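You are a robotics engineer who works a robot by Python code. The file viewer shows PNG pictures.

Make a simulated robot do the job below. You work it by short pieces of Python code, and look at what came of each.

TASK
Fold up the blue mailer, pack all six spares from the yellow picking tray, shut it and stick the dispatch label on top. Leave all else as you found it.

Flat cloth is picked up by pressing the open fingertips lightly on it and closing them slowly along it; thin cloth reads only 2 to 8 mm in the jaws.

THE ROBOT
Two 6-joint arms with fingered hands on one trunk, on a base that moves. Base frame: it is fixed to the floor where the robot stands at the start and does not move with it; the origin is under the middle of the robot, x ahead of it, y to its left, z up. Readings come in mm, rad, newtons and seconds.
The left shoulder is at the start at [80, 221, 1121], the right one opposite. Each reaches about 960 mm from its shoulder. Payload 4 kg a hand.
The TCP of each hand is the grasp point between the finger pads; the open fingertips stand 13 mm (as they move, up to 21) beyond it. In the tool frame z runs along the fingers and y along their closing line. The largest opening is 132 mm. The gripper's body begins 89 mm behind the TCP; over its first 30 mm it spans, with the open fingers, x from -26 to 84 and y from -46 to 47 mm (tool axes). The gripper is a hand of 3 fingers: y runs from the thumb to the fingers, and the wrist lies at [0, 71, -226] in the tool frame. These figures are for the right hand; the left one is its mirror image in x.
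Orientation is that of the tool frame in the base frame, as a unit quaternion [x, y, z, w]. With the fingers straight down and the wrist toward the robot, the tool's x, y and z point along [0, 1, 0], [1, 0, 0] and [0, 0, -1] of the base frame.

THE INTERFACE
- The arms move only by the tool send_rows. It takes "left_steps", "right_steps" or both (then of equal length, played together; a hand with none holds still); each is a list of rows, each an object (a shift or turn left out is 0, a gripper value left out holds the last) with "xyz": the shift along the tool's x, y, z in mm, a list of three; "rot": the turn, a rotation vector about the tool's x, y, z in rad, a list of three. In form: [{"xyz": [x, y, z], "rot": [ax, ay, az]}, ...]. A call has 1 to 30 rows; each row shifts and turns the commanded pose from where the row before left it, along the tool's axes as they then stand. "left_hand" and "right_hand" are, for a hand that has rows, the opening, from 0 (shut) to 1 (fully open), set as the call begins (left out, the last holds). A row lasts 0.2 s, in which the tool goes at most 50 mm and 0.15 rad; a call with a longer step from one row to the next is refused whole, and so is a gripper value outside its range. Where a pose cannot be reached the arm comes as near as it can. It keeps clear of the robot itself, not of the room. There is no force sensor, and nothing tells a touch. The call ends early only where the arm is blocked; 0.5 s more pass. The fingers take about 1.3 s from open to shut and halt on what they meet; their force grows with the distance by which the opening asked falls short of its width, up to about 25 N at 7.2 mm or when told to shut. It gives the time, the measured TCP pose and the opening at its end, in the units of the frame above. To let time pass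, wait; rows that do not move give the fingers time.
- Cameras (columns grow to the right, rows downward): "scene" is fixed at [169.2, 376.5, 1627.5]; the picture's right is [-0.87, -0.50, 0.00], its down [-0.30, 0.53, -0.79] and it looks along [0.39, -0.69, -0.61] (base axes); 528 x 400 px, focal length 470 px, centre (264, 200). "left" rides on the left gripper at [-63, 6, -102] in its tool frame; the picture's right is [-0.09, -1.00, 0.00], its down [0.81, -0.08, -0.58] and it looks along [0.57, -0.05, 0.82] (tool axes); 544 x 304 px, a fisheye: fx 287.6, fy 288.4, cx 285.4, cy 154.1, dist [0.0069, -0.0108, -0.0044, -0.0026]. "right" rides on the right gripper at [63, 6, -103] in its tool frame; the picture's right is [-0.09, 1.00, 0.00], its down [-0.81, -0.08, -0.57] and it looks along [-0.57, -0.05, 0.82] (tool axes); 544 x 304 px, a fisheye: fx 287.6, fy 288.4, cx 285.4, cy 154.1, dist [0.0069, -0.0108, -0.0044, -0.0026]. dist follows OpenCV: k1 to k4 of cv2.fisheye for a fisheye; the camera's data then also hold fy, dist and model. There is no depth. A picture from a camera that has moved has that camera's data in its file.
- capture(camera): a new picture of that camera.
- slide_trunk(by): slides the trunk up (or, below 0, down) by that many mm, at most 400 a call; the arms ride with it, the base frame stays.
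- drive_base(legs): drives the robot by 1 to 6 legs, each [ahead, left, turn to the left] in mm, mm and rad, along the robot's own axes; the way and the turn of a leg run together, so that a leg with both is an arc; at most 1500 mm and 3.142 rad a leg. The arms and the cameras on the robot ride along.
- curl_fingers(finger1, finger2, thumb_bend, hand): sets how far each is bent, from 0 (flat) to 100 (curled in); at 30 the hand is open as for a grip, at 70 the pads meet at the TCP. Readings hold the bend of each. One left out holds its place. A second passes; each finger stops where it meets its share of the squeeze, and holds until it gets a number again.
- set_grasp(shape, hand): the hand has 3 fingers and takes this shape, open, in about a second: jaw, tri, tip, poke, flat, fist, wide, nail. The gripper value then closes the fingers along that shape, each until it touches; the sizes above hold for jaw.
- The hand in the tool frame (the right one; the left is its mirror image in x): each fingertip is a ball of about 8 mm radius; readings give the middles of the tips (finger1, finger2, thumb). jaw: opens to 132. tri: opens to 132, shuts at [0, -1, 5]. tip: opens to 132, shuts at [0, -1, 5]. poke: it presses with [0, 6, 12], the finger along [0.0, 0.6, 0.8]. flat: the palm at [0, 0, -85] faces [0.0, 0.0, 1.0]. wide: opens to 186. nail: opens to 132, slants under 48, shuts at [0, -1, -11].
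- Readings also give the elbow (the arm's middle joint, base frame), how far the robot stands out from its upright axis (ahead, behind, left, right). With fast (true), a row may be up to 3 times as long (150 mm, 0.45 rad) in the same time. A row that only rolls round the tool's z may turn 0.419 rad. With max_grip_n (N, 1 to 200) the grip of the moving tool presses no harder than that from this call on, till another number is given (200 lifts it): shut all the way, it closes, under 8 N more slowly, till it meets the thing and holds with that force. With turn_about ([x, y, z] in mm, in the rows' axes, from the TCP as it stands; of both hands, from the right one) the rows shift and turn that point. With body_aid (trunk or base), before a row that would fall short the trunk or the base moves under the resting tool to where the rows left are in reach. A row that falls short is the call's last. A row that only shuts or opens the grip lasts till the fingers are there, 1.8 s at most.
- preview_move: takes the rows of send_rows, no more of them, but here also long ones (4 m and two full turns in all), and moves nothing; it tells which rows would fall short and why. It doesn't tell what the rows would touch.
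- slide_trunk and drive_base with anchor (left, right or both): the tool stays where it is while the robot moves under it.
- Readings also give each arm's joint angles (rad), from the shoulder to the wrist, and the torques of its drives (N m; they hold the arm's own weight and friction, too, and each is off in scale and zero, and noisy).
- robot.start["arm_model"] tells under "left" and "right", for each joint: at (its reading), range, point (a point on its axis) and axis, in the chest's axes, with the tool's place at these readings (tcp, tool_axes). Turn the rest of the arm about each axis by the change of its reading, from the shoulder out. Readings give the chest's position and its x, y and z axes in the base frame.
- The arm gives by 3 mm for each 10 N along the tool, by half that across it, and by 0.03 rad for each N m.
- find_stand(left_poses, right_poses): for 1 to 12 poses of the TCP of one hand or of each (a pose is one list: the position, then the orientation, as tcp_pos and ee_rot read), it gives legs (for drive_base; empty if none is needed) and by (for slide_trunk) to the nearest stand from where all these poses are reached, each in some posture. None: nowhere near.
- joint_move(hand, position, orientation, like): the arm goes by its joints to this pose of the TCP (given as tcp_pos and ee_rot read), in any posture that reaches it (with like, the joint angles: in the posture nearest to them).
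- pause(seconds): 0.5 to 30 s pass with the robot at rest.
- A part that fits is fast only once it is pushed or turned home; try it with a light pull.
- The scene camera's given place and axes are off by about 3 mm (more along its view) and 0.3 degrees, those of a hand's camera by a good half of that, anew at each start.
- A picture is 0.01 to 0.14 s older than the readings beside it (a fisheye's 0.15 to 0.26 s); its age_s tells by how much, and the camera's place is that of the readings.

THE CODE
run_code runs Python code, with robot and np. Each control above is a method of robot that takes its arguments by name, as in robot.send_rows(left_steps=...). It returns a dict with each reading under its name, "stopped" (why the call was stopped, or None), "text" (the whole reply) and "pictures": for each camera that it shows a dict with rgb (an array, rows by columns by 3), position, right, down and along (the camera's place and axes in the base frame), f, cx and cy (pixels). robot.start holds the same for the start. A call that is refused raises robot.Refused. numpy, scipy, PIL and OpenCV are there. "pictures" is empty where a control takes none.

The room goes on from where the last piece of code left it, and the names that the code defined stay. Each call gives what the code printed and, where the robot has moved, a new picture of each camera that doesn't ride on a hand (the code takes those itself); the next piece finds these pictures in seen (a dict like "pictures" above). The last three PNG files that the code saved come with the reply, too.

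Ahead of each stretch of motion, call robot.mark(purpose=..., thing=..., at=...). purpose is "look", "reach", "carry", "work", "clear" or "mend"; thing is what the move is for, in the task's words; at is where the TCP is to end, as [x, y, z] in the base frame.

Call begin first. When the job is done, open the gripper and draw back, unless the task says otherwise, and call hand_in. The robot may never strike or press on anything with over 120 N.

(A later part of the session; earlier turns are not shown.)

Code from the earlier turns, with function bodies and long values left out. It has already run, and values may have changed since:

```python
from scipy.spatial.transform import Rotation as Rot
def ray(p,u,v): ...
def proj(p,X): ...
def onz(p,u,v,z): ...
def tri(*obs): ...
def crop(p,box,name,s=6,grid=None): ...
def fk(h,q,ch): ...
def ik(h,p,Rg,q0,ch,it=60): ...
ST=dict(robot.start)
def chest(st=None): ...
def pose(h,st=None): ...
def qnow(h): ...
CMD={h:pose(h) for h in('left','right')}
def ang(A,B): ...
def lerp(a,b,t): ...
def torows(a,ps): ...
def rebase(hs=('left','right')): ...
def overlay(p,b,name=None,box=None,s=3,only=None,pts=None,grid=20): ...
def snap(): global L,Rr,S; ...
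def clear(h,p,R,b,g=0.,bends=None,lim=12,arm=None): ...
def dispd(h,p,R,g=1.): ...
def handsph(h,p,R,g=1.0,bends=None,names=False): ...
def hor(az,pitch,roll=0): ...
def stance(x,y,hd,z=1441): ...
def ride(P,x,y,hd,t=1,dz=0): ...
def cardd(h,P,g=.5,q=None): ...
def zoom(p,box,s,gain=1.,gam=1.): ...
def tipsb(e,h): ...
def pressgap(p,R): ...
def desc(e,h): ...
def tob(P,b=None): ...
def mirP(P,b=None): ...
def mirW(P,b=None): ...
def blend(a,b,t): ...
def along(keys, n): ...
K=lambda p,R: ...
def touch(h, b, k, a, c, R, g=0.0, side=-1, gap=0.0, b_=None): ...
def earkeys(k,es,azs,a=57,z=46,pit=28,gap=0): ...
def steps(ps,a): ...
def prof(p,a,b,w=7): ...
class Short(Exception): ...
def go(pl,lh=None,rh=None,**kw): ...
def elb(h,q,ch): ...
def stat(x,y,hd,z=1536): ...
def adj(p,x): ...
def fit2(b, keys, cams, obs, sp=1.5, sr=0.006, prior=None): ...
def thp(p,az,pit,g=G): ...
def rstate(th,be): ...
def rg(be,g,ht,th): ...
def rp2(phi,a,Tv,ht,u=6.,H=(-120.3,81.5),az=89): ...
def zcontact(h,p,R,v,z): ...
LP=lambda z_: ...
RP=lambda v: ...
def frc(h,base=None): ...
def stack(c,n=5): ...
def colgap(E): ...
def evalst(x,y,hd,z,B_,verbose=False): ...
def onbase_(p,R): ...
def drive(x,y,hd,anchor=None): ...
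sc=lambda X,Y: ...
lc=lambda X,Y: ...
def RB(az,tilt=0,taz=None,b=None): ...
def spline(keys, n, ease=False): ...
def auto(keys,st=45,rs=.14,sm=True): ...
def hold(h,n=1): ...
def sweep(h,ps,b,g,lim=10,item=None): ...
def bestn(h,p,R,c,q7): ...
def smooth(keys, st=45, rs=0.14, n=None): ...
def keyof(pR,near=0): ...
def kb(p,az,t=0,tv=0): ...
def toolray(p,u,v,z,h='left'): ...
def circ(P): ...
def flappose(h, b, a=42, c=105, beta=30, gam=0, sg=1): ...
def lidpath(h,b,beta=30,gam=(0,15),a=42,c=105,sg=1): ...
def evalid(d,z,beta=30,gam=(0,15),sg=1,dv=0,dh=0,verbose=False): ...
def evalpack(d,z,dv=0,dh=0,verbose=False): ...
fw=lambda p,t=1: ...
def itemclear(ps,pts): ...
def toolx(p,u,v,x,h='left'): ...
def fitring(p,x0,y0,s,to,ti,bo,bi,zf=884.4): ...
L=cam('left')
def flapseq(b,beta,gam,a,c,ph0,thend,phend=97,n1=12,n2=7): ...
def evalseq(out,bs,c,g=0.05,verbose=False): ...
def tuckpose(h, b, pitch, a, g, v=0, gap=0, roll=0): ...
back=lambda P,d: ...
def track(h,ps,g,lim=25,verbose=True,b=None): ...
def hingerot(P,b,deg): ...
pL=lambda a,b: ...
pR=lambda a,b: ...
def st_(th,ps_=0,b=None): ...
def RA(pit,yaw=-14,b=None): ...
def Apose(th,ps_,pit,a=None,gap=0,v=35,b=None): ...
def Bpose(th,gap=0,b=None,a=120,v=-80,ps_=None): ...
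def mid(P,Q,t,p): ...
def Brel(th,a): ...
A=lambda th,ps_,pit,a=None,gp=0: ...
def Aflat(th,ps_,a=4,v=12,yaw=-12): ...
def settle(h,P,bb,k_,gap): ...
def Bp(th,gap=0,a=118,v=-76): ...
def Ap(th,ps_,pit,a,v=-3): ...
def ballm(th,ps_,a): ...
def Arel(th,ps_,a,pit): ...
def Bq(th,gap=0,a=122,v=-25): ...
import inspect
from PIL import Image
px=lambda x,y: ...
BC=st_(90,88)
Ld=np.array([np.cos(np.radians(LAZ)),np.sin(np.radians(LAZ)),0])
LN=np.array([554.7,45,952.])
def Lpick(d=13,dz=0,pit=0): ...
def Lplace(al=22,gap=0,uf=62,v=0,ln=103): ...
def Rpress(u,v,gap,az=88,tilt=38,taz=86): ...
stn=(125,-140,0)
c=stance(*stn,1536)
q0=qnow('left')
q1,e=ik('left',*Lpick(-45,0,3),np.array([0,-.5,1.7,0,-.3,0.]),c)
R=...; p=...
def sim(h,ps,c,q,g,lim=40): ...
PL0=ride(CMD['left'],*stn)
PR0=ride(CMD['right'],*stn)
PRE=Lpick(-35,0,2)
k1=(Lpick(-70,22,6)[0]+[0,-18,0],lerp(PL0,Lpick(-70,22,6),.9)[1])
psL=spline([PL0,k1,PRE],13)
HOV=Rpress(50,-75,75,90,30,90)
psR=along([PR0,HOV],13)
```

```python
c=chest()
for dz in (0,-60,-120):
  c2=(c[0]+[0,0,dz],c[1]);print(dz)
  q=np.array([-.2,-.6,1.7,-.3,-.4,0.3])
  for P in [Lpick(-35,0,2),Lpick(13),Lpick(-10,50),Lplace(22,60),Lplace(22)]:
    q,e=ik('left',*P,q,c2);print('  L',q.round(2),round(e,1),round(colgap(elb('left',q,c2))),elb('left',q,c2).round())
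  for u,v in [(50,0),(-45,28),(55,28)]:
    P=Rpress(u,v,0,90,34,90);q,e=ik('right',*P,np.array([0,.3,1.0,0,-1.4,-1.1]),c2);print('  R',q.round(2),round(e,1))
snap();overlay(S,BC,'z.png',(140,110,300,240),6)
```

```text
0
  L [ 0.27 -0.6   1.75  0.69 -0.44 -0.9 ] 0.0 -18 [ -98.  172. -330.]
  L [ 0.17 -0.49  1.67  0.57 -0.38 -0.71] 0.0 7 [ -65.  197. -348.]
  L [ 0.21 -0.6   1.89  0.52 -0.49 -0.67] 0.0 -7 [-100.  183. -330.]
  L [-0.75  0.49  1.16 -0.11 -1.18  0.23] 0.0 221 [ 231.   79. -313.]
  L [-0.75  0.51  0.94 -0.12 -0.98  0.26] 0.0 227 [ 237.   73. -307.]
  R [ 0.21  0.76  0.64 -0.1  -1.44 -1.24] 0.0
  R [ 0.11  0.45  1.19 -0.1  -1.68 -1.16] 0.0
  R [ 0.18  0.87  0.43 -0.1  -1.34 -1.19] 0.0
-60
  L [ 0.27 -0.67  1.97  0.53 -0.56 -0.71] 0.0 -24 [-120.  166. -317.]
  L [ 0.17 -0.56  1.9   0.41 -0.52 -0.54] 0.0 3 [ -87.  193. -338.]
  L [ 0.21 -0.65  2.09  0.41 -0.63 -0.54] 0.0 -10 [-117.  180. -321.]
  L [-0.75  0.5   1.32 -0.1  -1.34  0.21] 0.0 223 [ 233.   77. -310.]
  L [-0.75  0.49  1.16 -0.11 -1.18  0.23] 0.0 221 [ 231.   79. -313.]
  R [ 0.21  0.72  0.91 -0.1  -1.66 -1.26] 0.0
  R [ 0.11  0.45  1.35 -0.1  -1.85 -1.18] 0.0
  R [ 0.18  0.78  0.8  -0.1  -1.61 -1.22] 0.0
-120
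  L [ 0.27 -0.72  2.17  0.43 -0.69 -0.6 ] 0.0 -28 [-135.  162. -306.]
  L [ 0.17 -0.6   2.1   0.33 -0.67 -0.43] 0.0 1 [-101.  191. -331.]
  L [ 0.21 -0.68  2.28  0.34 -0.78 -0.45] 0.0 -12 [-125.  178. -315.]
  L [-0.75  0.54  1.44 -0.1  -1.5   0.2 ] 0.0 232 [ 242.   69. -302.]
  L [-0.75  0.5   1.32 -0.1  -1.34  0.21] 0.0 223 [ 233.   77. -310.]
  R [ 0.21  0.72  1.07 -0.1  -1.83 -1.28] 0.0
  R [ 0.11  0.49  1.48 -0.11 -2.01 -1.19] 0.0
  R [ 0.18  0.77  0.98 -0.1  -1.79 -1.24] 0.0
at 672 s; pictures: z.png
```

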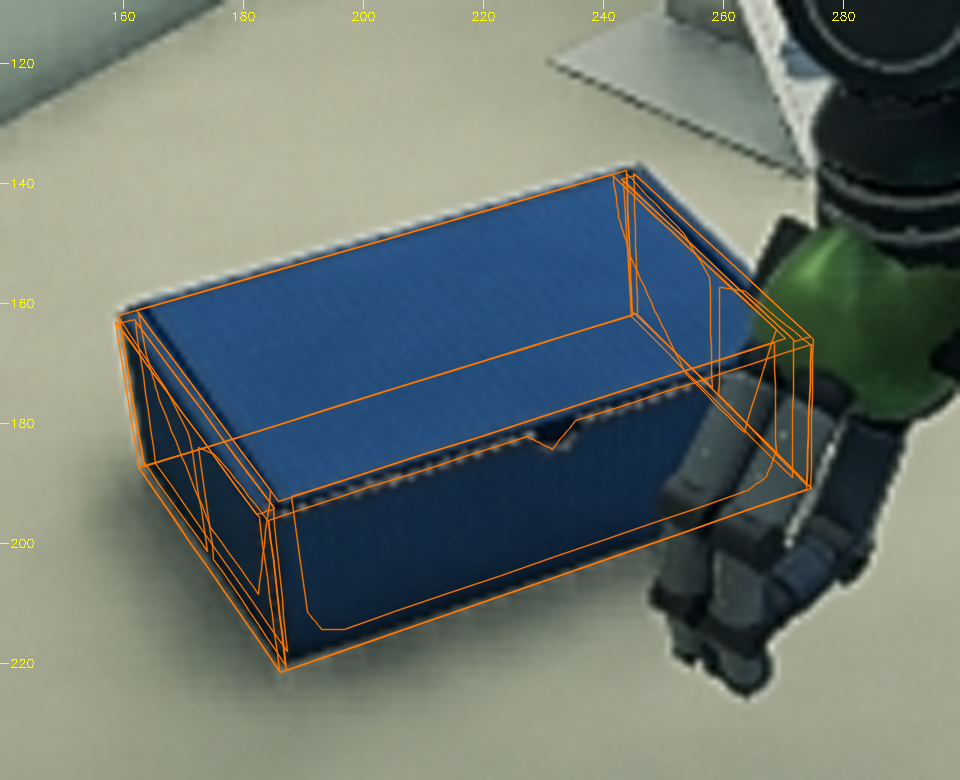

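```python
def Lp2(d=13,dz=0,pit=0,az=2,dy=0):
    R=hor(az,pit);return (LN+Ld*d+[0,dy,dz]-R[:,2]*5,R)
for az in (0,2,4):
  q=np.array([-.2,-.6,1.7,-.3,-.4,0.3]);print(az)
  for P in [Lp2(-35,0,2,az),Lp2(13,0,0,az),Lp2(-10,50,0,az)]:
    q,e=ik('left',*P,q,c);print('  L',q.round(2),round(e,1),round(colgap(elb('left',q,c))),elb('left',q,c).round())
def resamp(h,dense,P0,q0,c,st=40,rs=.13,jq=.2):
    q=q0;s=[0];prev=P0
    for P in dense:
        q2,e=ik(h,*P,q,c);s.append(s[-1]+max(np.linalg.norm(P[0]-prev[0])/st,ang(P[1],prev[1])/rs,np.abs(q2-q).max()/jq,1e-6));q=q2;prev=P
    return np.array(s),[P0]+list(dense)
def pickn(s,D,n):
    out=[]
    for i in range(n):
        x=np.interp(s[-1]*(i+1)/n,s,np.arange(len(s)));j=min(int(x),len(D)-2);out.append(lerp(D[j],D[j+1],x-j))
    return out
```

```text
0
  L [ 0.08 -0.62  1.75  0.2  -0.31 -0.25] 0.0 16 [-107.  206. -328.]
  L [ 0.02 -0.5   1.68  0.07 -0.31 -0.09] 0.0 27 [ -69.  217. -347.]
  L [ 0.05 -0.61  1.89  0.1  -0.41 -0.12] 0.0 22 [-107.  212. -329.]
2
  L [ 0.01 -0.62  1.75 -0.06 -0.3   0.08] 0.0 30 [-108.  220. -328.]
  L [-0.03 -0.5   1.68 -0.15 -0.31  0.18] 0.1 35 [ -69.  225. -347.]
  L [-0.01 -0.61  1.89 -0.09 -0.41  0.11] 0.0 34 [-107.  224. -329.]
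4
  L [-0.07 -0.61  1.75 -0.32 -0.32  0.39] 0.1 43 [-107.  233. -329.]
  L [-0.08 -0.5   1.68 -0.35 -0.33  0.43] 0.0 42 [ -68.  232. -348.]
  L [-0.08 -0.61  1.89 -0.27 -0.42  0.33] 0.0 45 [-106.  235. -329.]
at 672 s; pictures: none, as the robot has not moved
```

```python
rebase()
PL0=CMD['left'];PR0=CMD['right']
PRE=Lp2(-32,0,2,2)
k1=(Lp2(-62,22,8,2)[0]+[0,-22,0],lerp(PL0,Lp2(-62,22,8,2),.88)[1])
s,D=resamp('left',spline([PL0,k1,PRE],120),PL0,qnow('left'),c);n=int(np.ceil(s[-1]));print(n)
psL=pickn(s,D,n);print(steps(psL,PL0));sim('left',psL,c,qnow('left'),.3)
HOV=Rpress(45,-70,75,90,38,90)
km=(lerp(PR0,HOV,.45)[0],RB(105,44,100))
psR=spline([PR0,km,HOV],n);print(steps(psR,PR0));sim('right',psR,c,qnow('right'),0)
for a,b in zip(psL,psR):
    Ca,ra=handsph('left',*a,.3);Cb,rb=handsph('right',*b,0);print(round((np.linalg.norm(Ca[:,None]-Cb,axis=2)-ra[:,None]-rb).min()),end=' ')
print(robot.preview_move(left_steps=torows(PL0,psL),right_steps=torows(PR0,psR))['text'][:600])
```

```text
15
(np.float64(18.1), np.float64(0.127))
0 [ 441. -145. 1018.] [-1.45 -0.45  1.62 -1.45 -1.75  0.54] 0 col 189 disp 126 card 685 []
1 [ 445. -128. 1014.] [-1.41 -0.47  1.64 -1.39 -1.71  0.65] 0 col 193 disp 113 card 696 []
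2 [ 450. -111. 1010.] [-1.37 -0.5   1.67 -1.33 -1.66  0.76] 0 col 197 disp 100 card 707 []
3 [ 455.  -95. 1006.] [-1.32 -0.52  1.7  -1.28 -1.59  0.85] 0 col 200 disp 88 card 719 []
4 [ 459.  -78. 1001.] [-1.26 -0.55  1.73 -1.23 -1.51  0.94] 0 col 202 disp 79 card 731 []
5 [464. -61. 997.] [-1.18 -0.58  1.76 -1.19 -1.41  1.01] 0 col 202 disp 72 card 745 []
6 [469. -44. 993.] [-1.08 -0.61  1.78 -1.16 -1.28  1.06] 0 col 199 disp 67 card 758 []
7 [474. -27. 988.] [-0.95 -0.64  1.81 -1.12 -1.13  1.09] 0 col 190 disp 62 card 772 []
8 [479. -10. 984.] [-0.78 -0.67  1.83 -1.08 -0.95  1.07] 0 col 173 disp 58 card 787 []
9 [485.   5. 979.] [-0.59 -0.68  1.85 -1.   -0.76  1.  ] 0 col 145 disp 53 card 799 []
10 [490.  20. 974.] [-0.39 -0.69  1.85 -0.85 -0.59  0.85] 0 col 111 disp 48 card 805 []
11 [496.  30. 969.] [-0.24 -0.68  1.84 -0.66 -0.47  0.65] 0 col 80 disp 42 card 809 []
12 [501.  37. 965.] [-0.14 -0.66  1.83 -0.46 -0.41  0.46] 0 col 59 disp 38 card 811 []
13 [510.  43. 958.] [-0.06 -0.64  1.79 -0.27 -0.34  0.27] 0 col 42 disp 28 card 811 []
14 [518.  48. 952.] [ 0.   -0.61  1.75 -0.07 -0.31  0.09] 0 col 30 disp 20 card 810 []
(np.float64(26.0), np.float64(0.033))
0 [ 548. -254. 1040.] [-0.18 -0.05  2.03 -0.03 -1.96 -1.19] 0 col 113 disp 216 card 519 []
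1 [ 565. -274. 1041.] [-0.12 -0.03  2.   -0.02 -1.95 -1.24] 0 col 121 disp 234 card 495 []
2 [ 582. -294. 1041.] [-0.05  0.    1.97 -0.   -1.93 -1.28] 0 col 132 disp 252 card 472 []
3 [ 599. -314. 1042.] [ 0.01  0.03  1.93  0.01 -1.91 -1.32] 0 col 144 disp 271 card 448 []
4 [ 615. -334. 1042.] [ 0.06  0.07  1.88  0.02 -1.9  -1.35] 0 col 157 disp 290 card 425 []
5 [ 632. -353. 1043.] [ 0.11  0.11  1.83  0.03 -1.89 -1.38] 0 col 173 disp 309 card 402 []
6 [ 649. -373. 1044.] [ 0.15  0.16  1.77  0.04 -1.88 -1.4 ] 0 col 189 disp 328 card 380 []
7 [ 666. -393. 1044.] [ 0.19  0.2   1.71  0.04 -1.87 -1.41] 0 col 207 disp 347 card 358 []
8 [ 683. -413. 1045.] [ 0.22  0.25  1.65  0.03 -1.86 -1.42] 0 col 225 disp 366 card 335 []
9 [ 699. -433. 1045.] [ 0.25  0.31  1.58  0.02 -1.85 -1.42] 0 col 244 disp 385 card 313 []
10 [ 716. -452. 1046.] [ 0.27  0.36  1.5   0.01 -1.84 -1.42] 0 col 263 disp 405 card 291 []
11 [ 733. -472. 1046.] [ 0.29  0.42  1.42  0.   -1.82 -1.42] 0 col 283 disp 424 card 269 []
12 [ 750. -492. 1047.] [ 0.31  0.48  1.32 -0.01 -1.8  -1.42] 0 col 303 disp 444 card 248 []
13 [ 767. -512. 1047.] [ 0.33  0.55  1.22 -0.02 -1.77 -1.41] 0 col 324 disp 465 card 226 []
14 [ 783. -532. 1048.] [ 0.35  0.62  1.11 -0.04 -1.73 -1.4 ] 0 col 345 disp 486 card 204 []
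111 145 178 214 250 288 325 364 403 441 479 512 539 563 586 every row is in reach
left fingertips at the last pose, as now bent (base frame): [[522.0, 37.0, 953.0], [520.0, 61.0, 954.0], [519.0, 49.0, 953.0]]
right fingertips at the last pose, as now bent (base frame): [[773.0, -523.0, 1046.0], [794.0, -536.0, 1046.0], [783.0, -531.0, 1048.0]]
at 674 s; pictures: scene
```

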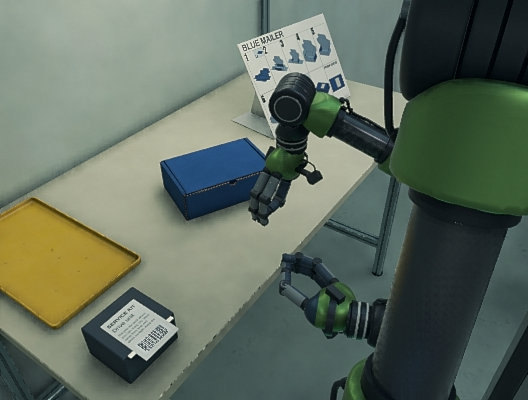

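```python
robot.mark(purpose='reach',thing='dispatch label',at=[float(x) for x in Lp2(13)[0].round()])
go({'left':psL,'right':psR},lh=.3)
snap()
Image.fromarray(L['rgb']).resize((1088,608),Image.LANCZOS).save('l.png')
Image.fromarray(Rr['rgb']).resize((1088,608),Image.LANCZOS).save('r.png')
print(ST['left_fingertips'],ST['left_bend'])
```

```text
left tcp [516.6  51.2 951.8] dev [-1.3  3.3 -0.4] rotdev [-0.0, 0.0, 0.002] grip 39.8 q [ 0.03 -0.62  1.76 -0.   -0.3   0.  ]
right tcp [ 780.7 -532.1 1047.8] dev [-2.7 -0.6 -0.2] rotdev [0.001, 0.001, 0.001] grip 0.2 q [ 0.35  0.6   1.15 -0.04 -1.75 -1.4 ]
[[-11.5, 27.0, 6.6], [12.4, 28.0, 5.7], [-0.1, -29.2, 3.2]] [58.0, 58.0, 58.0]
at 682 s; pictures: scene, l.png, r.png
```

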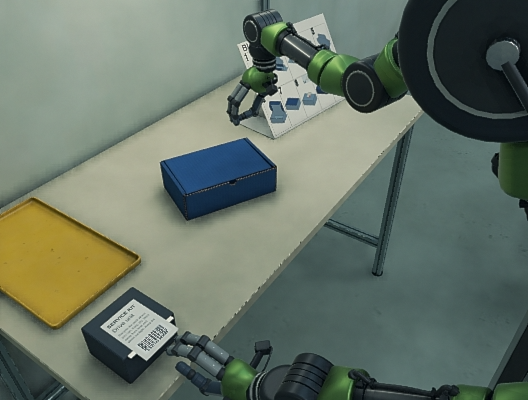

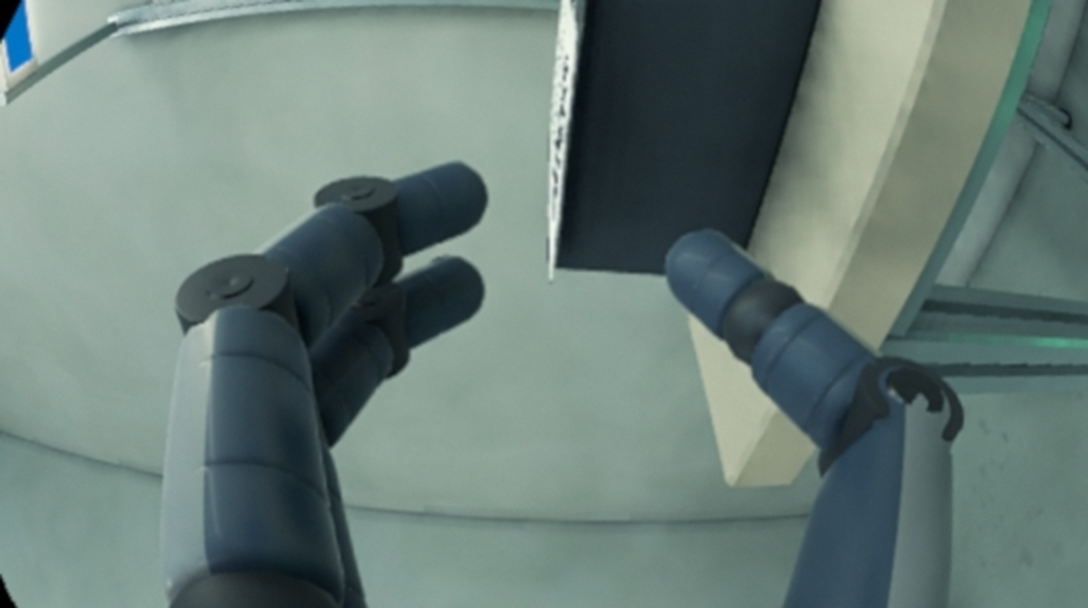

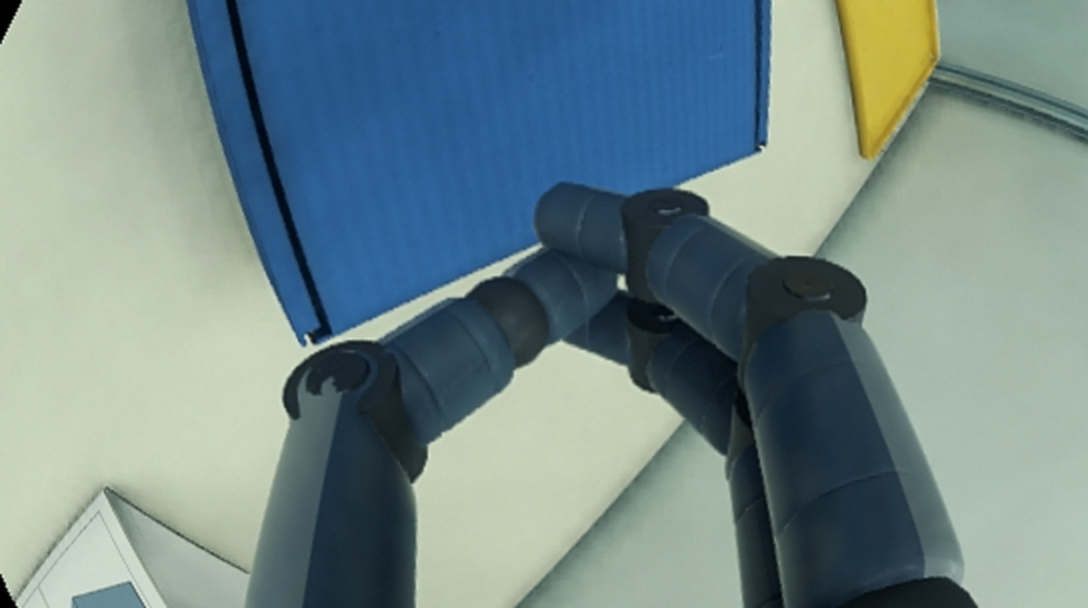

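```python
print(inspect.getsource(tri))
crop(L,(255,0,315,150),'z.png',7,True)
print(tri([(L,276,140),(S,146.6,361.5)]))
for z in (950,952,954):
    for nm,p in [('nl',(557.5,83.9)),('nm',(554.7,45)),('nr',(551.8,6.2)),('fl',(674,71.6)),('fr',(667,-5.5))]:
        print(z,nm,np.round(proj(L,np.array([*p,z])),1),end='; ')
    print()
p,R=pose('left')
for t in ST['left_fingertips']: print(np.round(proj(L,p+R@np.array(t)),1),np.round(proj(S,p+R@np.array(t)),1))
crop(S,(135,310,225,395),'z2.png',10,True)
```

```text
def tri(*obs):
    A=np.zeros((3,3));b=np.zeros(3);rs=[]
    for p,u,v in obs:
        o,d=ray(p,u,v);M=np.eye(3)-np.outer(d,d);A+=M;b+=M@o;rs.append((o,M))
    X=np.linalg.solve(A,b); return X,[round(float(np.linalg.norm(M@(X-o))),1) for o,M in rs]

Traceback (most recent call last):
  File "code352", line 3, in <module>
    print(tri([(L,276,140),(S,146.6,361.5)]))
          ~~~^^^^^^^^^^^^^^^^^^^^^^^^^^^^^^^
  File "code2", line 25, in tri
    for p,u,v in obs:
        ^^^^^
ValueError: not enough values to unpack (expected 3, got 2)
at 682 s; pictures: z.png
```

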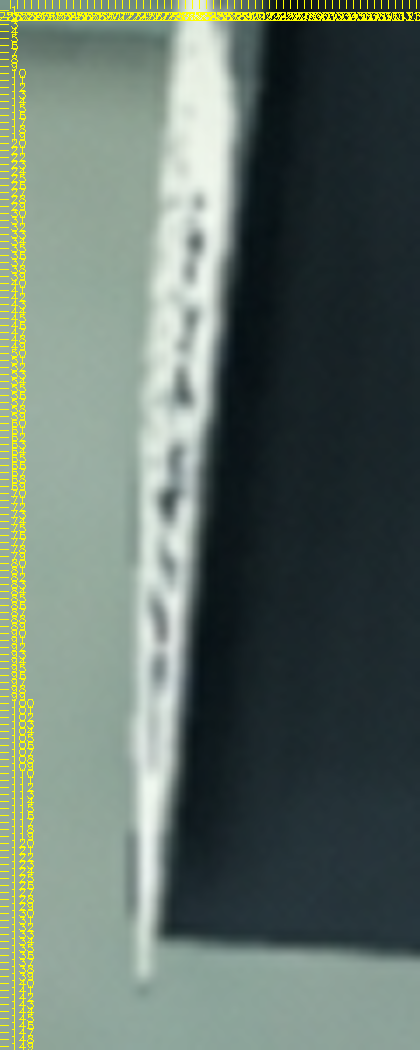

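```python
print(tri((L,275.6,140),(S,146.6,361.5)))
for z in (950,952,954):
    for nm,p in [('nl',(557.5,83.9)),('nm',(554.7,45)),('nr',(551.8,6.2)),('fl',(674,71.6)),('fr',(667,-5.5))]:
        print(z,nm,np.round(proj(L,np.array([*p,z])),1),end='; ')
    print()
p,R=pose('left')
for t in ST['left_fingertips']: print(np.round(proj(L,p+R@np.array(t)),1),np.round(proj(S,p+R@np.array(t)),1))
print('near edge px',[(u,v,onz(L,u,v,952).round(1)) for u,v in [(288.7,17),(285,60),(281,100)]])
for u,v in [(288.7,17),(285,60),(281,100)]:
    o,d=ray(L,u,v);t=((LN-o)@Ld)/(d@Ld);print((o+d*t).round(1))
crop(S,(135,310,225,395),'z2.png',10,10)
```

```text
(array([558.13,  82.94, 953.47]), [1.8, 1.8])
950 nl [[282.8 144.8]]; 950 nm [[289.6  86.8]]; 950 nr [[298.2  13.8]]; 950 fl [[280.8  61.1]]; 950 fr [[289.2 -21.4]]; 
952 nl [[279.5 144.6]]; 952 nm [[285.7  86.6]]; 952 nr [[293.8  13.4]]; 952 fl [[278.7  60.9]]; 952 fr [[286.8 -21.6]]; 
954 nl [[276.2 144.4]]; 954 nm [[281.9  86.3]]; 954 nr [[289.5  13. ]]; 954 fl [[276.5  60.8]]; 954 fr [[284.3 -21.8]]; 
[[225.9 101.3]] [[177.6 340.3]]
[[224.3 149.7]] [[169.1 351.3]]
[[354.1 139. ]] [[179.9 366.9]]
near edge px [(288.7, 17, array([587.3,  14.3, 952. ])), (285, 60, array([581.7,  39.5, 952. ])), (281, 100, array([583.,  67., 952.]))]
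[551.1   8.1 954.2]
[553.3  30.1 953.8]
[555.5  53.4 953.7]
at 682 s; pictures: z2.png
```

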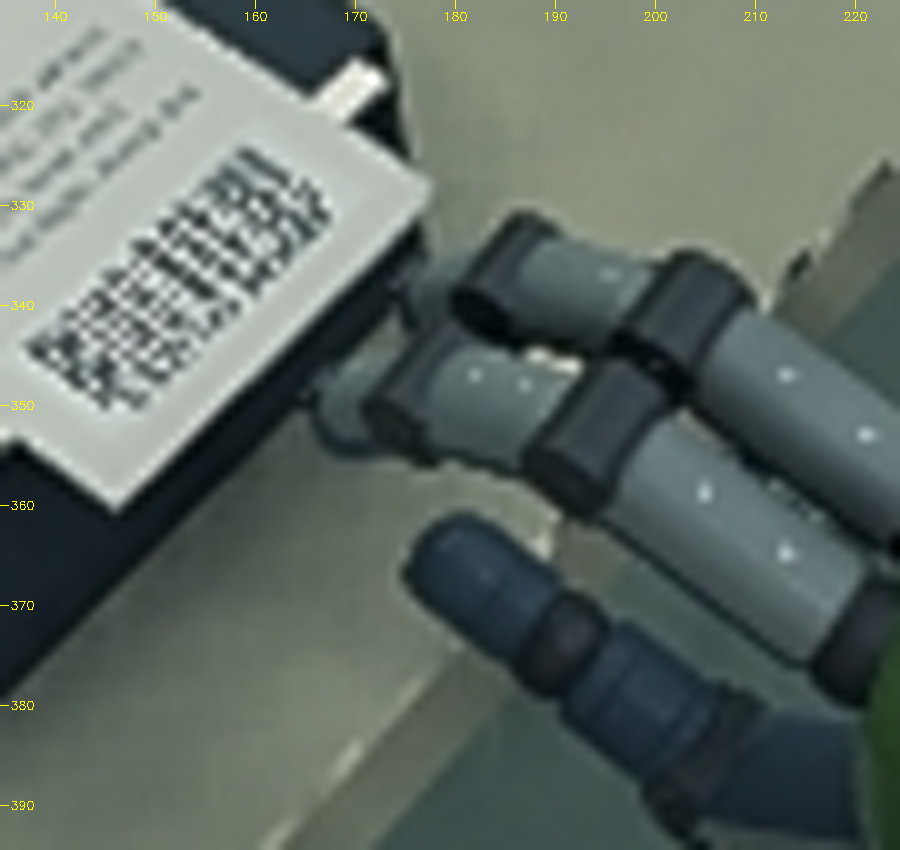

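```python
LN=np.array([554.2,46.3,953.0])
rebase(('left',))
G0=Lp2(13,0.3,0,2)
ps=[lerp(CMD['left'],G0,t) for t in (.4,.75,.95,1)]
print(steps(ps,CMD['left']));sim('left',ps,c,qnow('left'),.3)
go({'left':ps});snap()
Image.fromarray(L['rgb']).resize((1088,608),Image.LANCZOS).save('l.png')
crop(S,(115,300,205,385),'z2.png',10,10)
p,R=pose('left')
for t in ST['left_fingertips']: print((p+R@np.array(t)).round(1),((p+R@np.array(t)-LN)@Ld).round(1))
```

```text
(np.float64(18.4), np.float64(0.014))
0 [535.  49. 952.] [ 0.01 -0.57  1.73 -0.07 -0.31  0.08] 0 col 30 disp 3 card 803 ['table:thd 30']
1 [551.  46. 953.] [-0.01 -0.53  1.7  -0.1  -0.31  0.13] 0 col 32 disp -8 card 795 ['table:thm 21']
2 [560.  45. 953.] [-0.02 -0.51  1.69 -0.12 -0.31  0.15] 0 col 33 disp -9 card 790 ['table:thm 19']
3 [562.  45. 953.] [-0.02 -0.5   1.68 -0.13 -0.31  0.15] 0 col 34 disp -9 card 789 ['table:thm 17']
left tcp [564.4  42.9 953.3] dev [ 2.3 -2.   0. ] rotdev [0.003, 0.003, 0.002] grip 39.8 q [-0.03 -0.51  1.69 -0.17 -0.31  0.2 ]
[571.5  31.6 980.2] 18.6
[569.7  55.4 981.3] 14.6
[567.5  43.  924.1] 13.6
at 688 s; pictures: scene, l.png, z2.png
```

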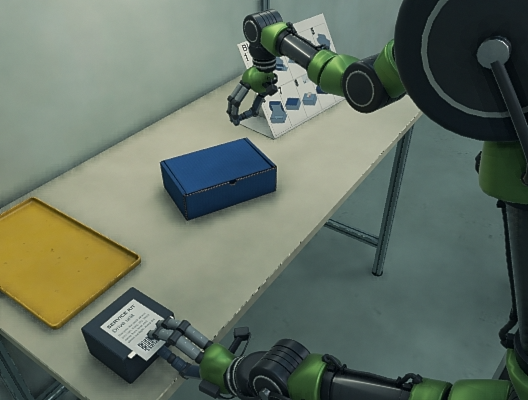

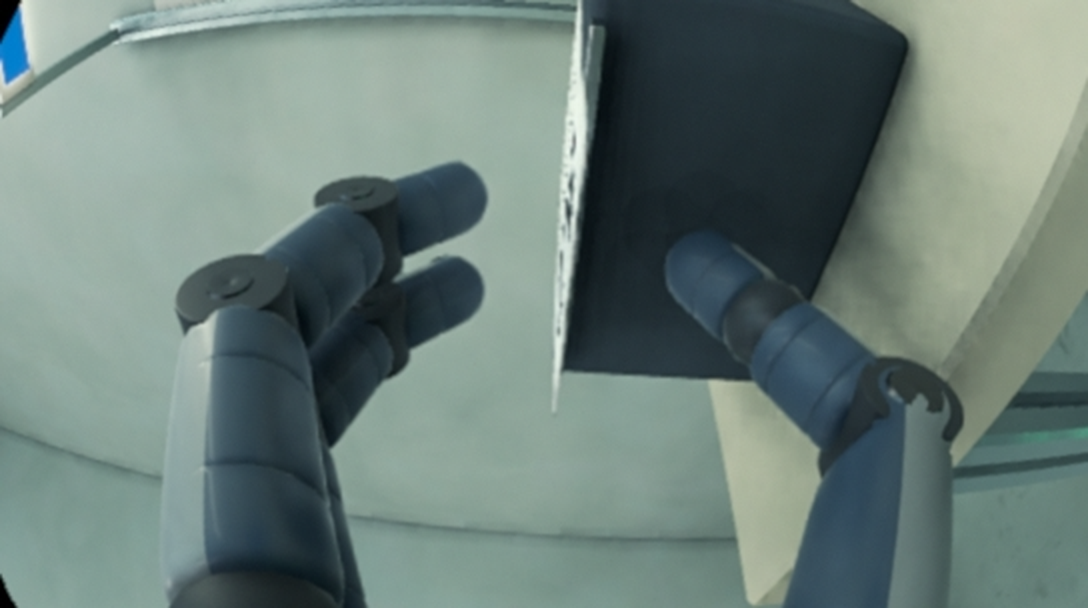

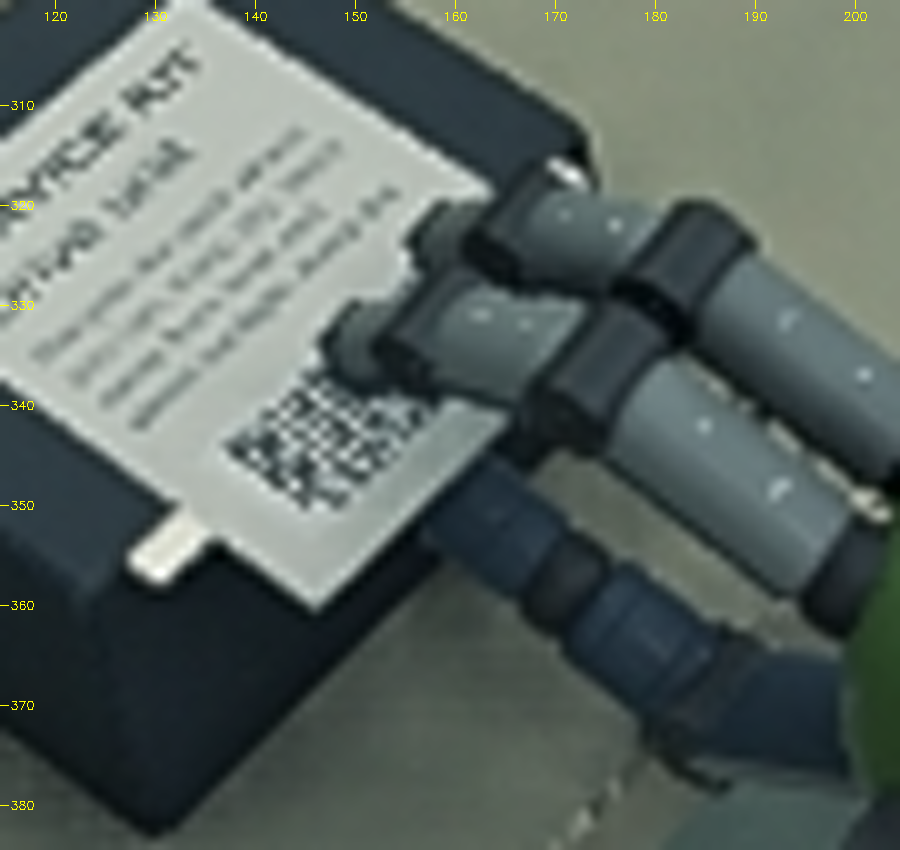

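```python
go(hold('left',1),lh=0,max_grip_n=10);snap()
Image.fromarray(L['rgb']).resize((1088,608),Image.LANCZOS).save('l.png')
crop(S,(75,280,205,395),'z2.png',8,10)
print(ST['left_fingertips'],ST['left_bend'],ST['left_grip_width'],ST['time'])
```

```text
left tcp [565.   42.6 954.7] dev [ 2.9 -2.3  1.4] rotdev [-0.0, 0.0, 0.001] grip 0.2 q [-0.03 -0.51  1.69 -0.16 -0.31  0.2 ]
[[-13.2, 7.2, 5.6], [12.1, 7.0, 4.5], [0.3, -7.4, 3.0]] [70.0, 71.0, 71.0] 0.2 691.9
at 694 s; pictures: scene, l.png, z2.png
```

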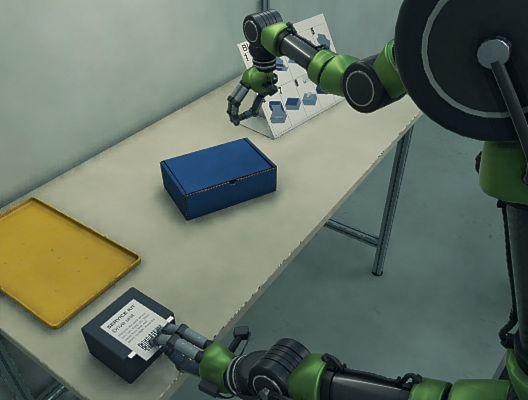

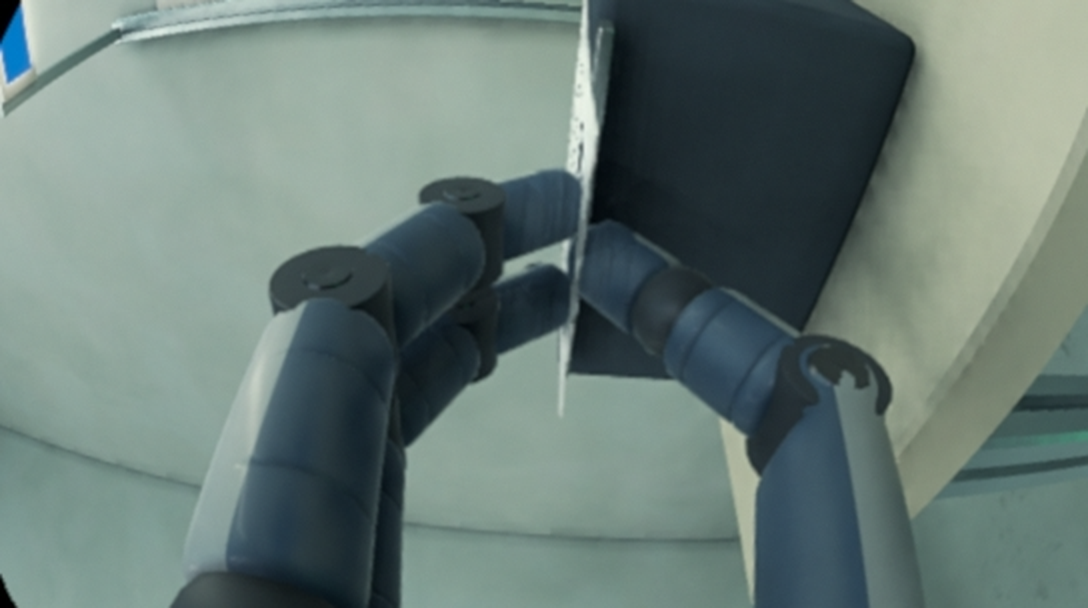

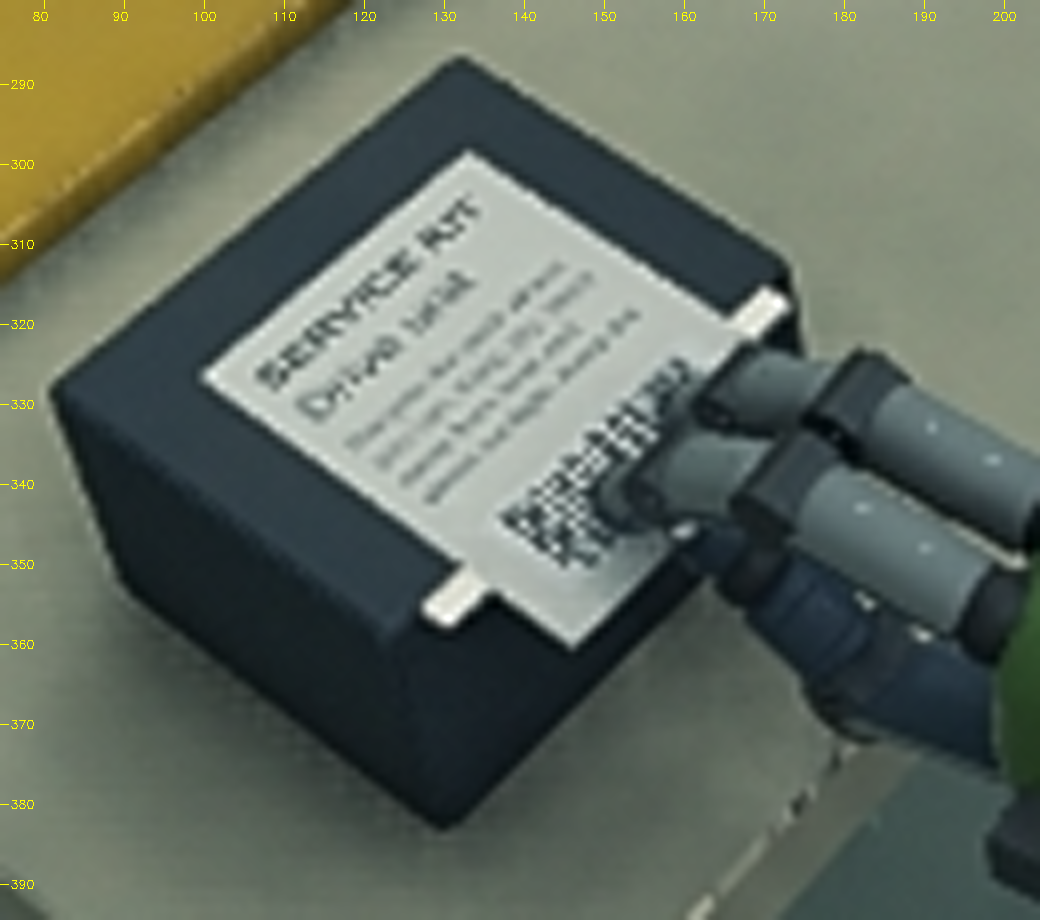

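```python
robot.mark(purpose='work',thing='dispatch label (peel off the dispenser)',at=[545,45,978])
P0=CMD['left']
ps=[(P0[0]-Ld*a+[0,0,b],P0[1]) for a,b in [(2,2),(6,6),(12,14),(18,25)]]
sim('left',ps,c,qnow('left'),0.01)
go({'left':ps});snap()
Image.fromarray(L['rgb']).resize((1088,608),Image.LANCZOS).save('l.png')
crop(S,(75,280,205,395),'z2.png',8,10)
print(ST['left_fingertips'],ST['left_bend'],ST['left_grip_width'],ST['time'])
```

```text
0 [560.  45. 955.] [-0.02 -0.51  1.69 -0.12 -0.31  0.15] 0 col 34 disp -9 card 790 ['table:thm 33']
1 [556.  45. 959.] [-0.02 -0.53  1.71 -0.11 -0.32  0.14] 0 col 33 disp -8 card 792 []
2 [550.  46. 967.] [-0.01 -0.55  1.75 -0.1  -0.33  0.12] 0 col 33 disp -8 card 796 []
3 [544.  47. 978.] [-0.01 -0.58  1.8  -0.09 -0.35  0.11] 0 col 32 disp 3 card 800 []
left tcp [545.9  44.4 978. ] dev [ 1.7 -2.2 -0.3] rotdev [0.002, 0.004, 0.003] grip 0.2 q [-0.02 -0.58  1.81 -0.13 -0.36  0.15]
[[-12.0, 4.4, 4.7], [12.5, 6.3, 5.7], [0.3, -7.4, 3.0]] [71.0, 71.0, 72.0] 0.2 696.6
at 699 s; pictures: scene, l.png, z2.png
```

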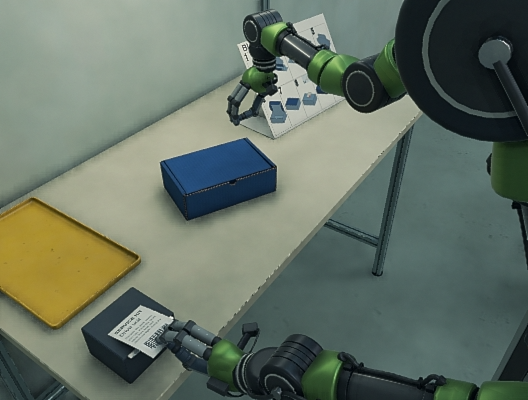

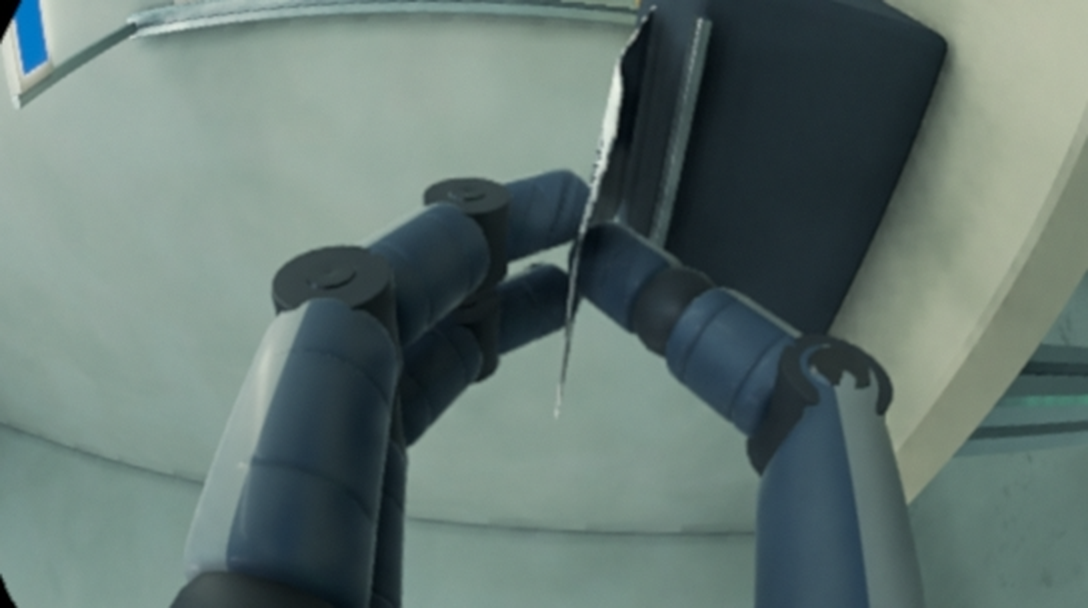

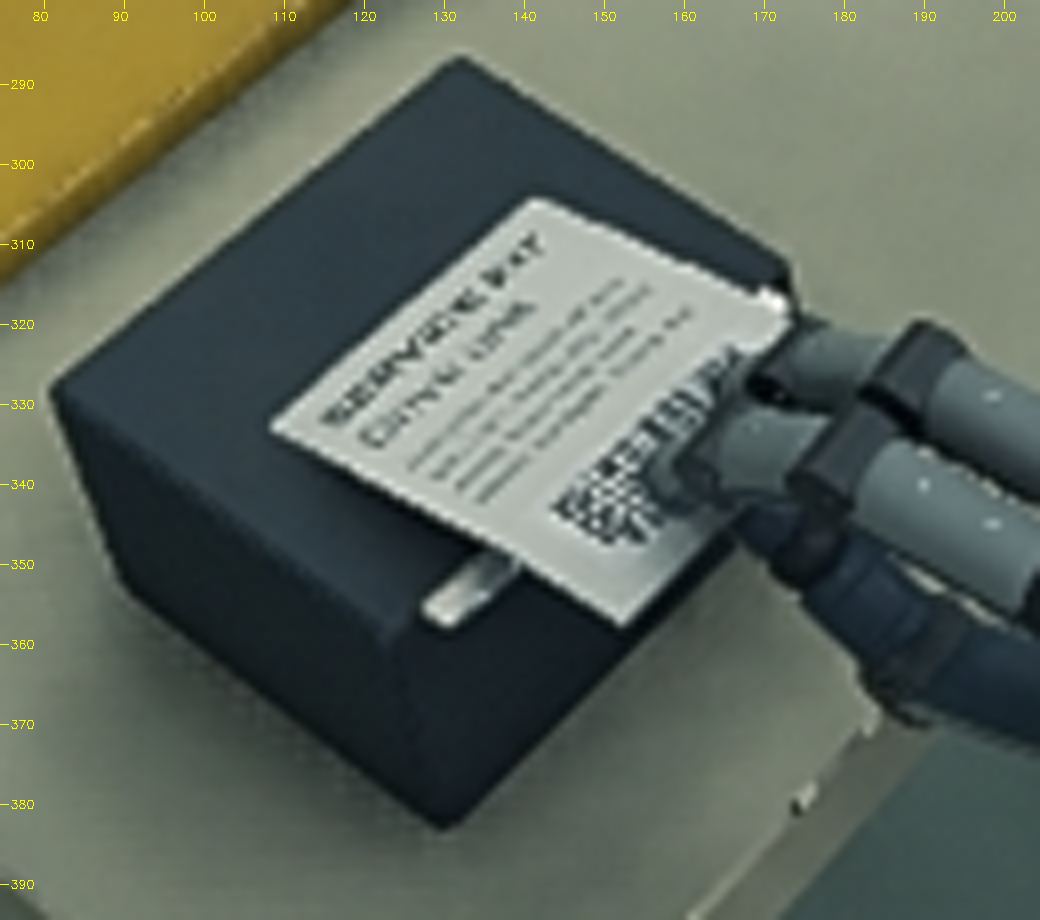

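```python
from scipy.optimize import least_squares
LW,LL=78,116
def lcorn(x):
    R=Rot.from_euler('ZYX',x[3:6],degrees=True).as_matrix();o=np.array(x[:3])
    return {'nl':o+R@[0,LW/2,0],'nr':o+R@[0,-LW/2,0],'fl':o+R@[LL,LW/2,0],'fr':o+R@[LL,-LW/2,0]}
def lfit(obs,x0,prior=None):
    def f(x):
        C=lcorn(x);r=[np.ravel(proj(p,C[k]))-[u,v] for p,k,u,v in obs];r=list(np.ravel(r))
        if prior is not None:r+=list(prior(x))
        return r
    s=least_squares(f,x0);return s.x,np.round(s.fun,1)
crop(L,(260,0,370,220),'z.png',5,10)
x,res=lfit([(S,'fl',108.3,332.8),(S,'fr',141.3,303.8),(S,'nl',152.3,357.8),(L,'nl',278.5,212.5),(L,'fr',326,7)],[535,48,980,-5,12,0])
print(x.round(1),res);print({k:v.round(1) for k,v in lcorn(x).items()})
for k,v in lcorn(x).items():print(k,proj(L,v).round(1))
```

```text
[536.2  45.8 977.   -3.1  11.2   1. ] [-2.3  1.  -2.3  0.6  0.8 -0.2 -0.3  1.   0.5 -2.5]
{'nl': array([538.5,  84.7, 977.7]), 'nr': array([534. ,   6.8, 976.3]), 'fl': array([652.1,  78.5, 955.1]), 'fr': array([647.6,   0.7, 953.7])}
nl [[278.2 213.5]]
nr [[300.6  60.5]]
fl [[309.9 100.7]]
fr [[326.5   4.5]]
at 699 s; pictures: z.png
```

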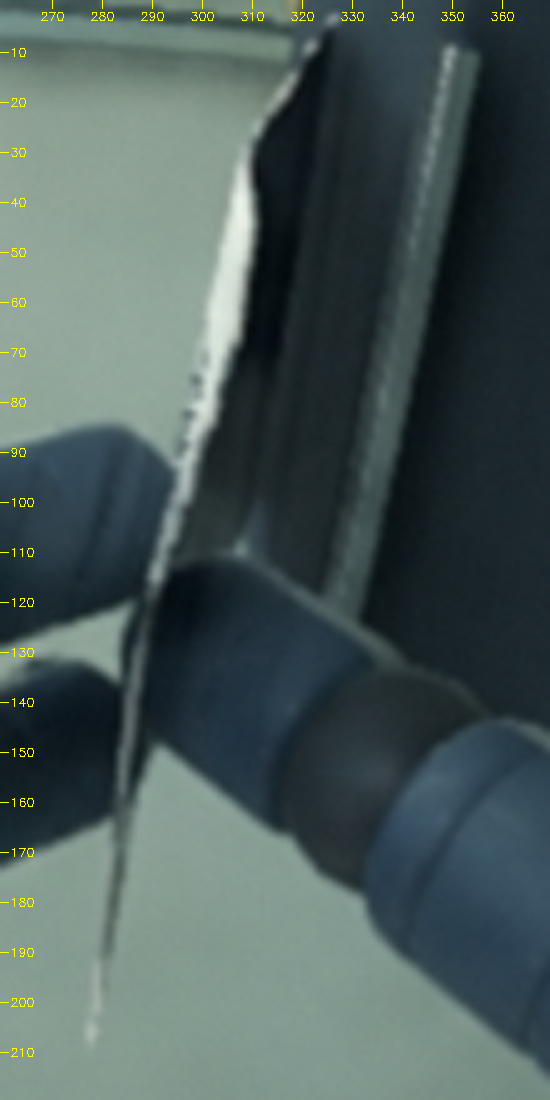

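```python
robot.mark(purpose='carry',thing='dispatch label',at=[float(x) for x in Lplace(15)[0].round()])
P0=CMD['left']
P1=(np.array([565,-5,1068.]),hor(-3,0))
ps=spline([P0,(P0[0]+[0,-3,55],P0[1]),P1],5)
print(steps(ps,P0));sim('left',ps,c,qnow('left'),0.01)
go({'left':ps});snap()
Image.fromarray(L['rgb']).resize((1088,608),Image.LANCZOS).save('l.png')
crop(S,(85,240,225,385),'z2.png',7,10)
print(ST['left_fingertips'],ST['left_bend'],ST['left_grip_width'],ST['time'])
```

```text
(np.float64(22.8), np.float64(0.032))
0 [ 544.   45. 1001.] [-0.02 -0.6   1.88 -0.09 -0.41  0.12] 0 col 34 disp 20 card 802 []
1 [ 545.   42. 1023.] [-0.04 -0.62  1.96 -0.11 -0.47  0.14] 0 col 38 disp 38 card 803 []
2 [ 550.   29. 1042.] [-0.09 -0.62  2.02 -0.14 -0.53  0.18] 0 col 48 disp 51 card 795 []
3 [ 557.   13. 1055.] [-0.15 -0.61  2.05 -0.18 -0.58  0.23] 0 col 58 disp 59 card 784 []
4 [ 565.   -5. 1068.] [-0.21 -0.59  2.08 -0.2  -0.63  0.26] 0 col 68 disp 67 card 772 []
left tcp [ 565.1   -6.8 1066.7] dev [ 0.1 -1.8 -1.3] rotdev [0.003, 0.001, -0.001] grip 0.2 q [-0.22 -0.6   2.09 -0.22 -0.63  0.28]
[[-12.0, 4.4, 4.7], [11.3, 6.0, 3.9], [0.3, -7.4, 3.0]] [71.0, 71.0, 71.0] 0.2 701.6
at 704 s; pictures: scene, l.png, z2.png
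```

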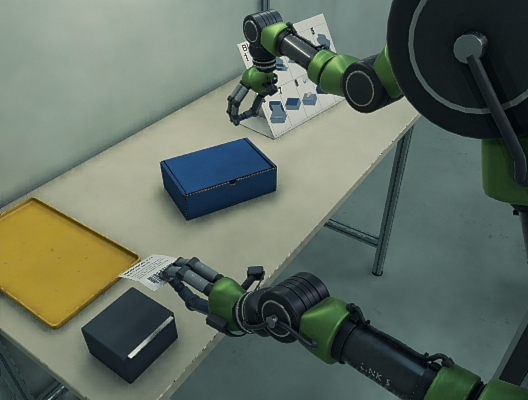

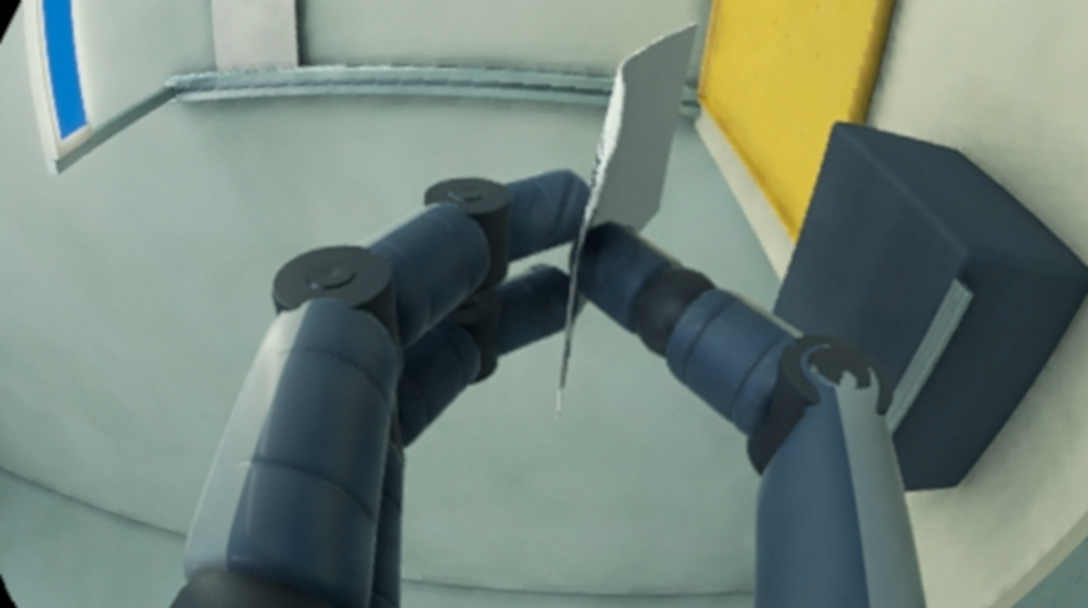

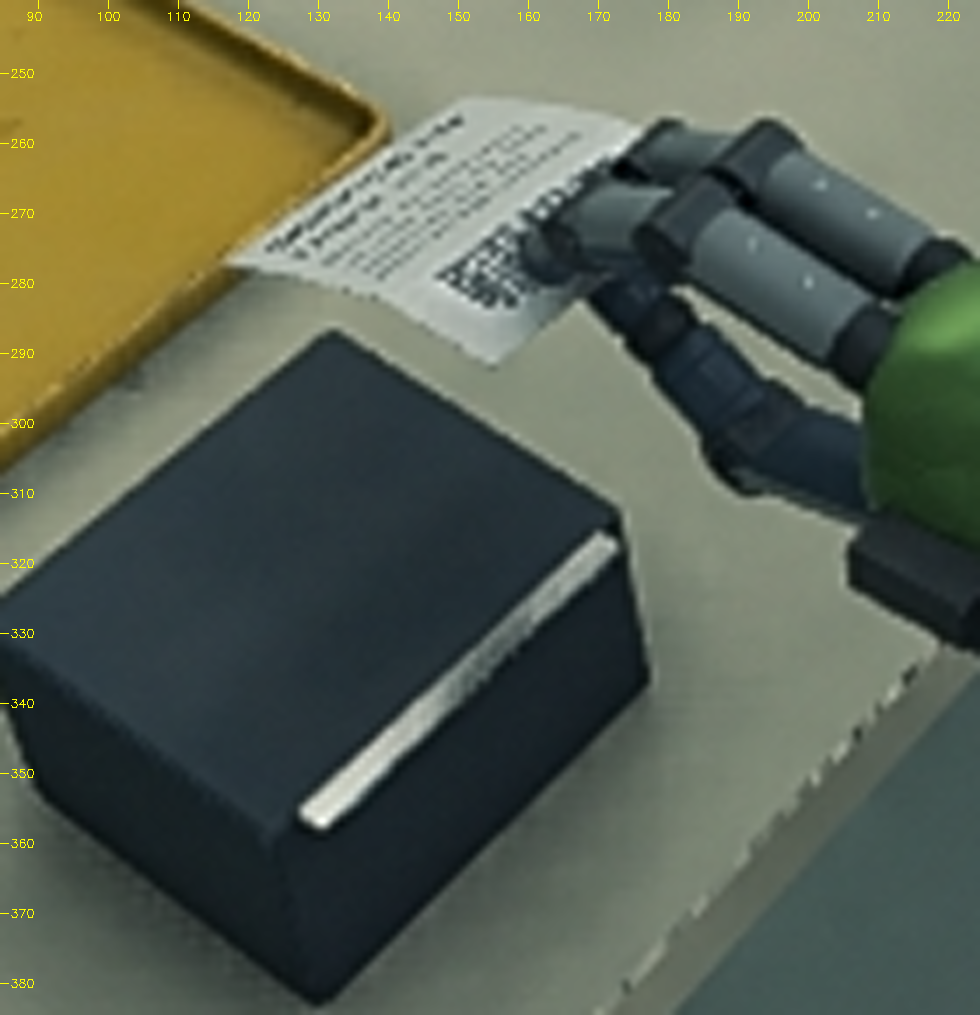

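```python
p,R=pose('left');LC={}
for k,a,b in [('fr',(348,12),(151.3,253.5)),('fl',(329,105),(116.3,276.8)),('nl',(279.5,206),(154.8,291.8))]:
    X,e=tri((L,a[0]+1,a[1]+4),(S,b[0]-.7,b[1]+.7));LC[k]=R.T@(X-p);print(k,X.round(1),e,LC[k].round(1))
d=LC['fl']-LC['fr'];print('width',np.linalg.norm(d),'yaw',np.degrees(np.arctan2(d[2],d[0])),'roll',np.degrees(np.arctan2(d[1],d[0])))
d=LC['fl']-LC['nl'];print('chord',np.linalg.norm(d),'yaw',np.degrees(np.arctan2(d[0],d[2])),'droop',np.degrees(np.arctan2(-d[1],d[2])))
crop(L,(260,0,370,220),'z.png',5,10)
```

```text
fr [ 654.3  -55.1 1028.4] [1.6, 1.6] [-43.6 -38.   91.7]
fl [ 667.6   19.5 1028.8] [1.9, 1.9] [ 31.6 -37.8 101. ]
nl [ 563.6   33.5 1065.2] [0.5, 0.5] [40.1 -1.6 -3.6]
width 75.74123054534867 yaw 7.078277013140121 roll 0.15289589244750043
chord 111.0393095724359 yaw -4.664042159820213 droop 19.12088329663291
at 704 s; pictures: z.png
```

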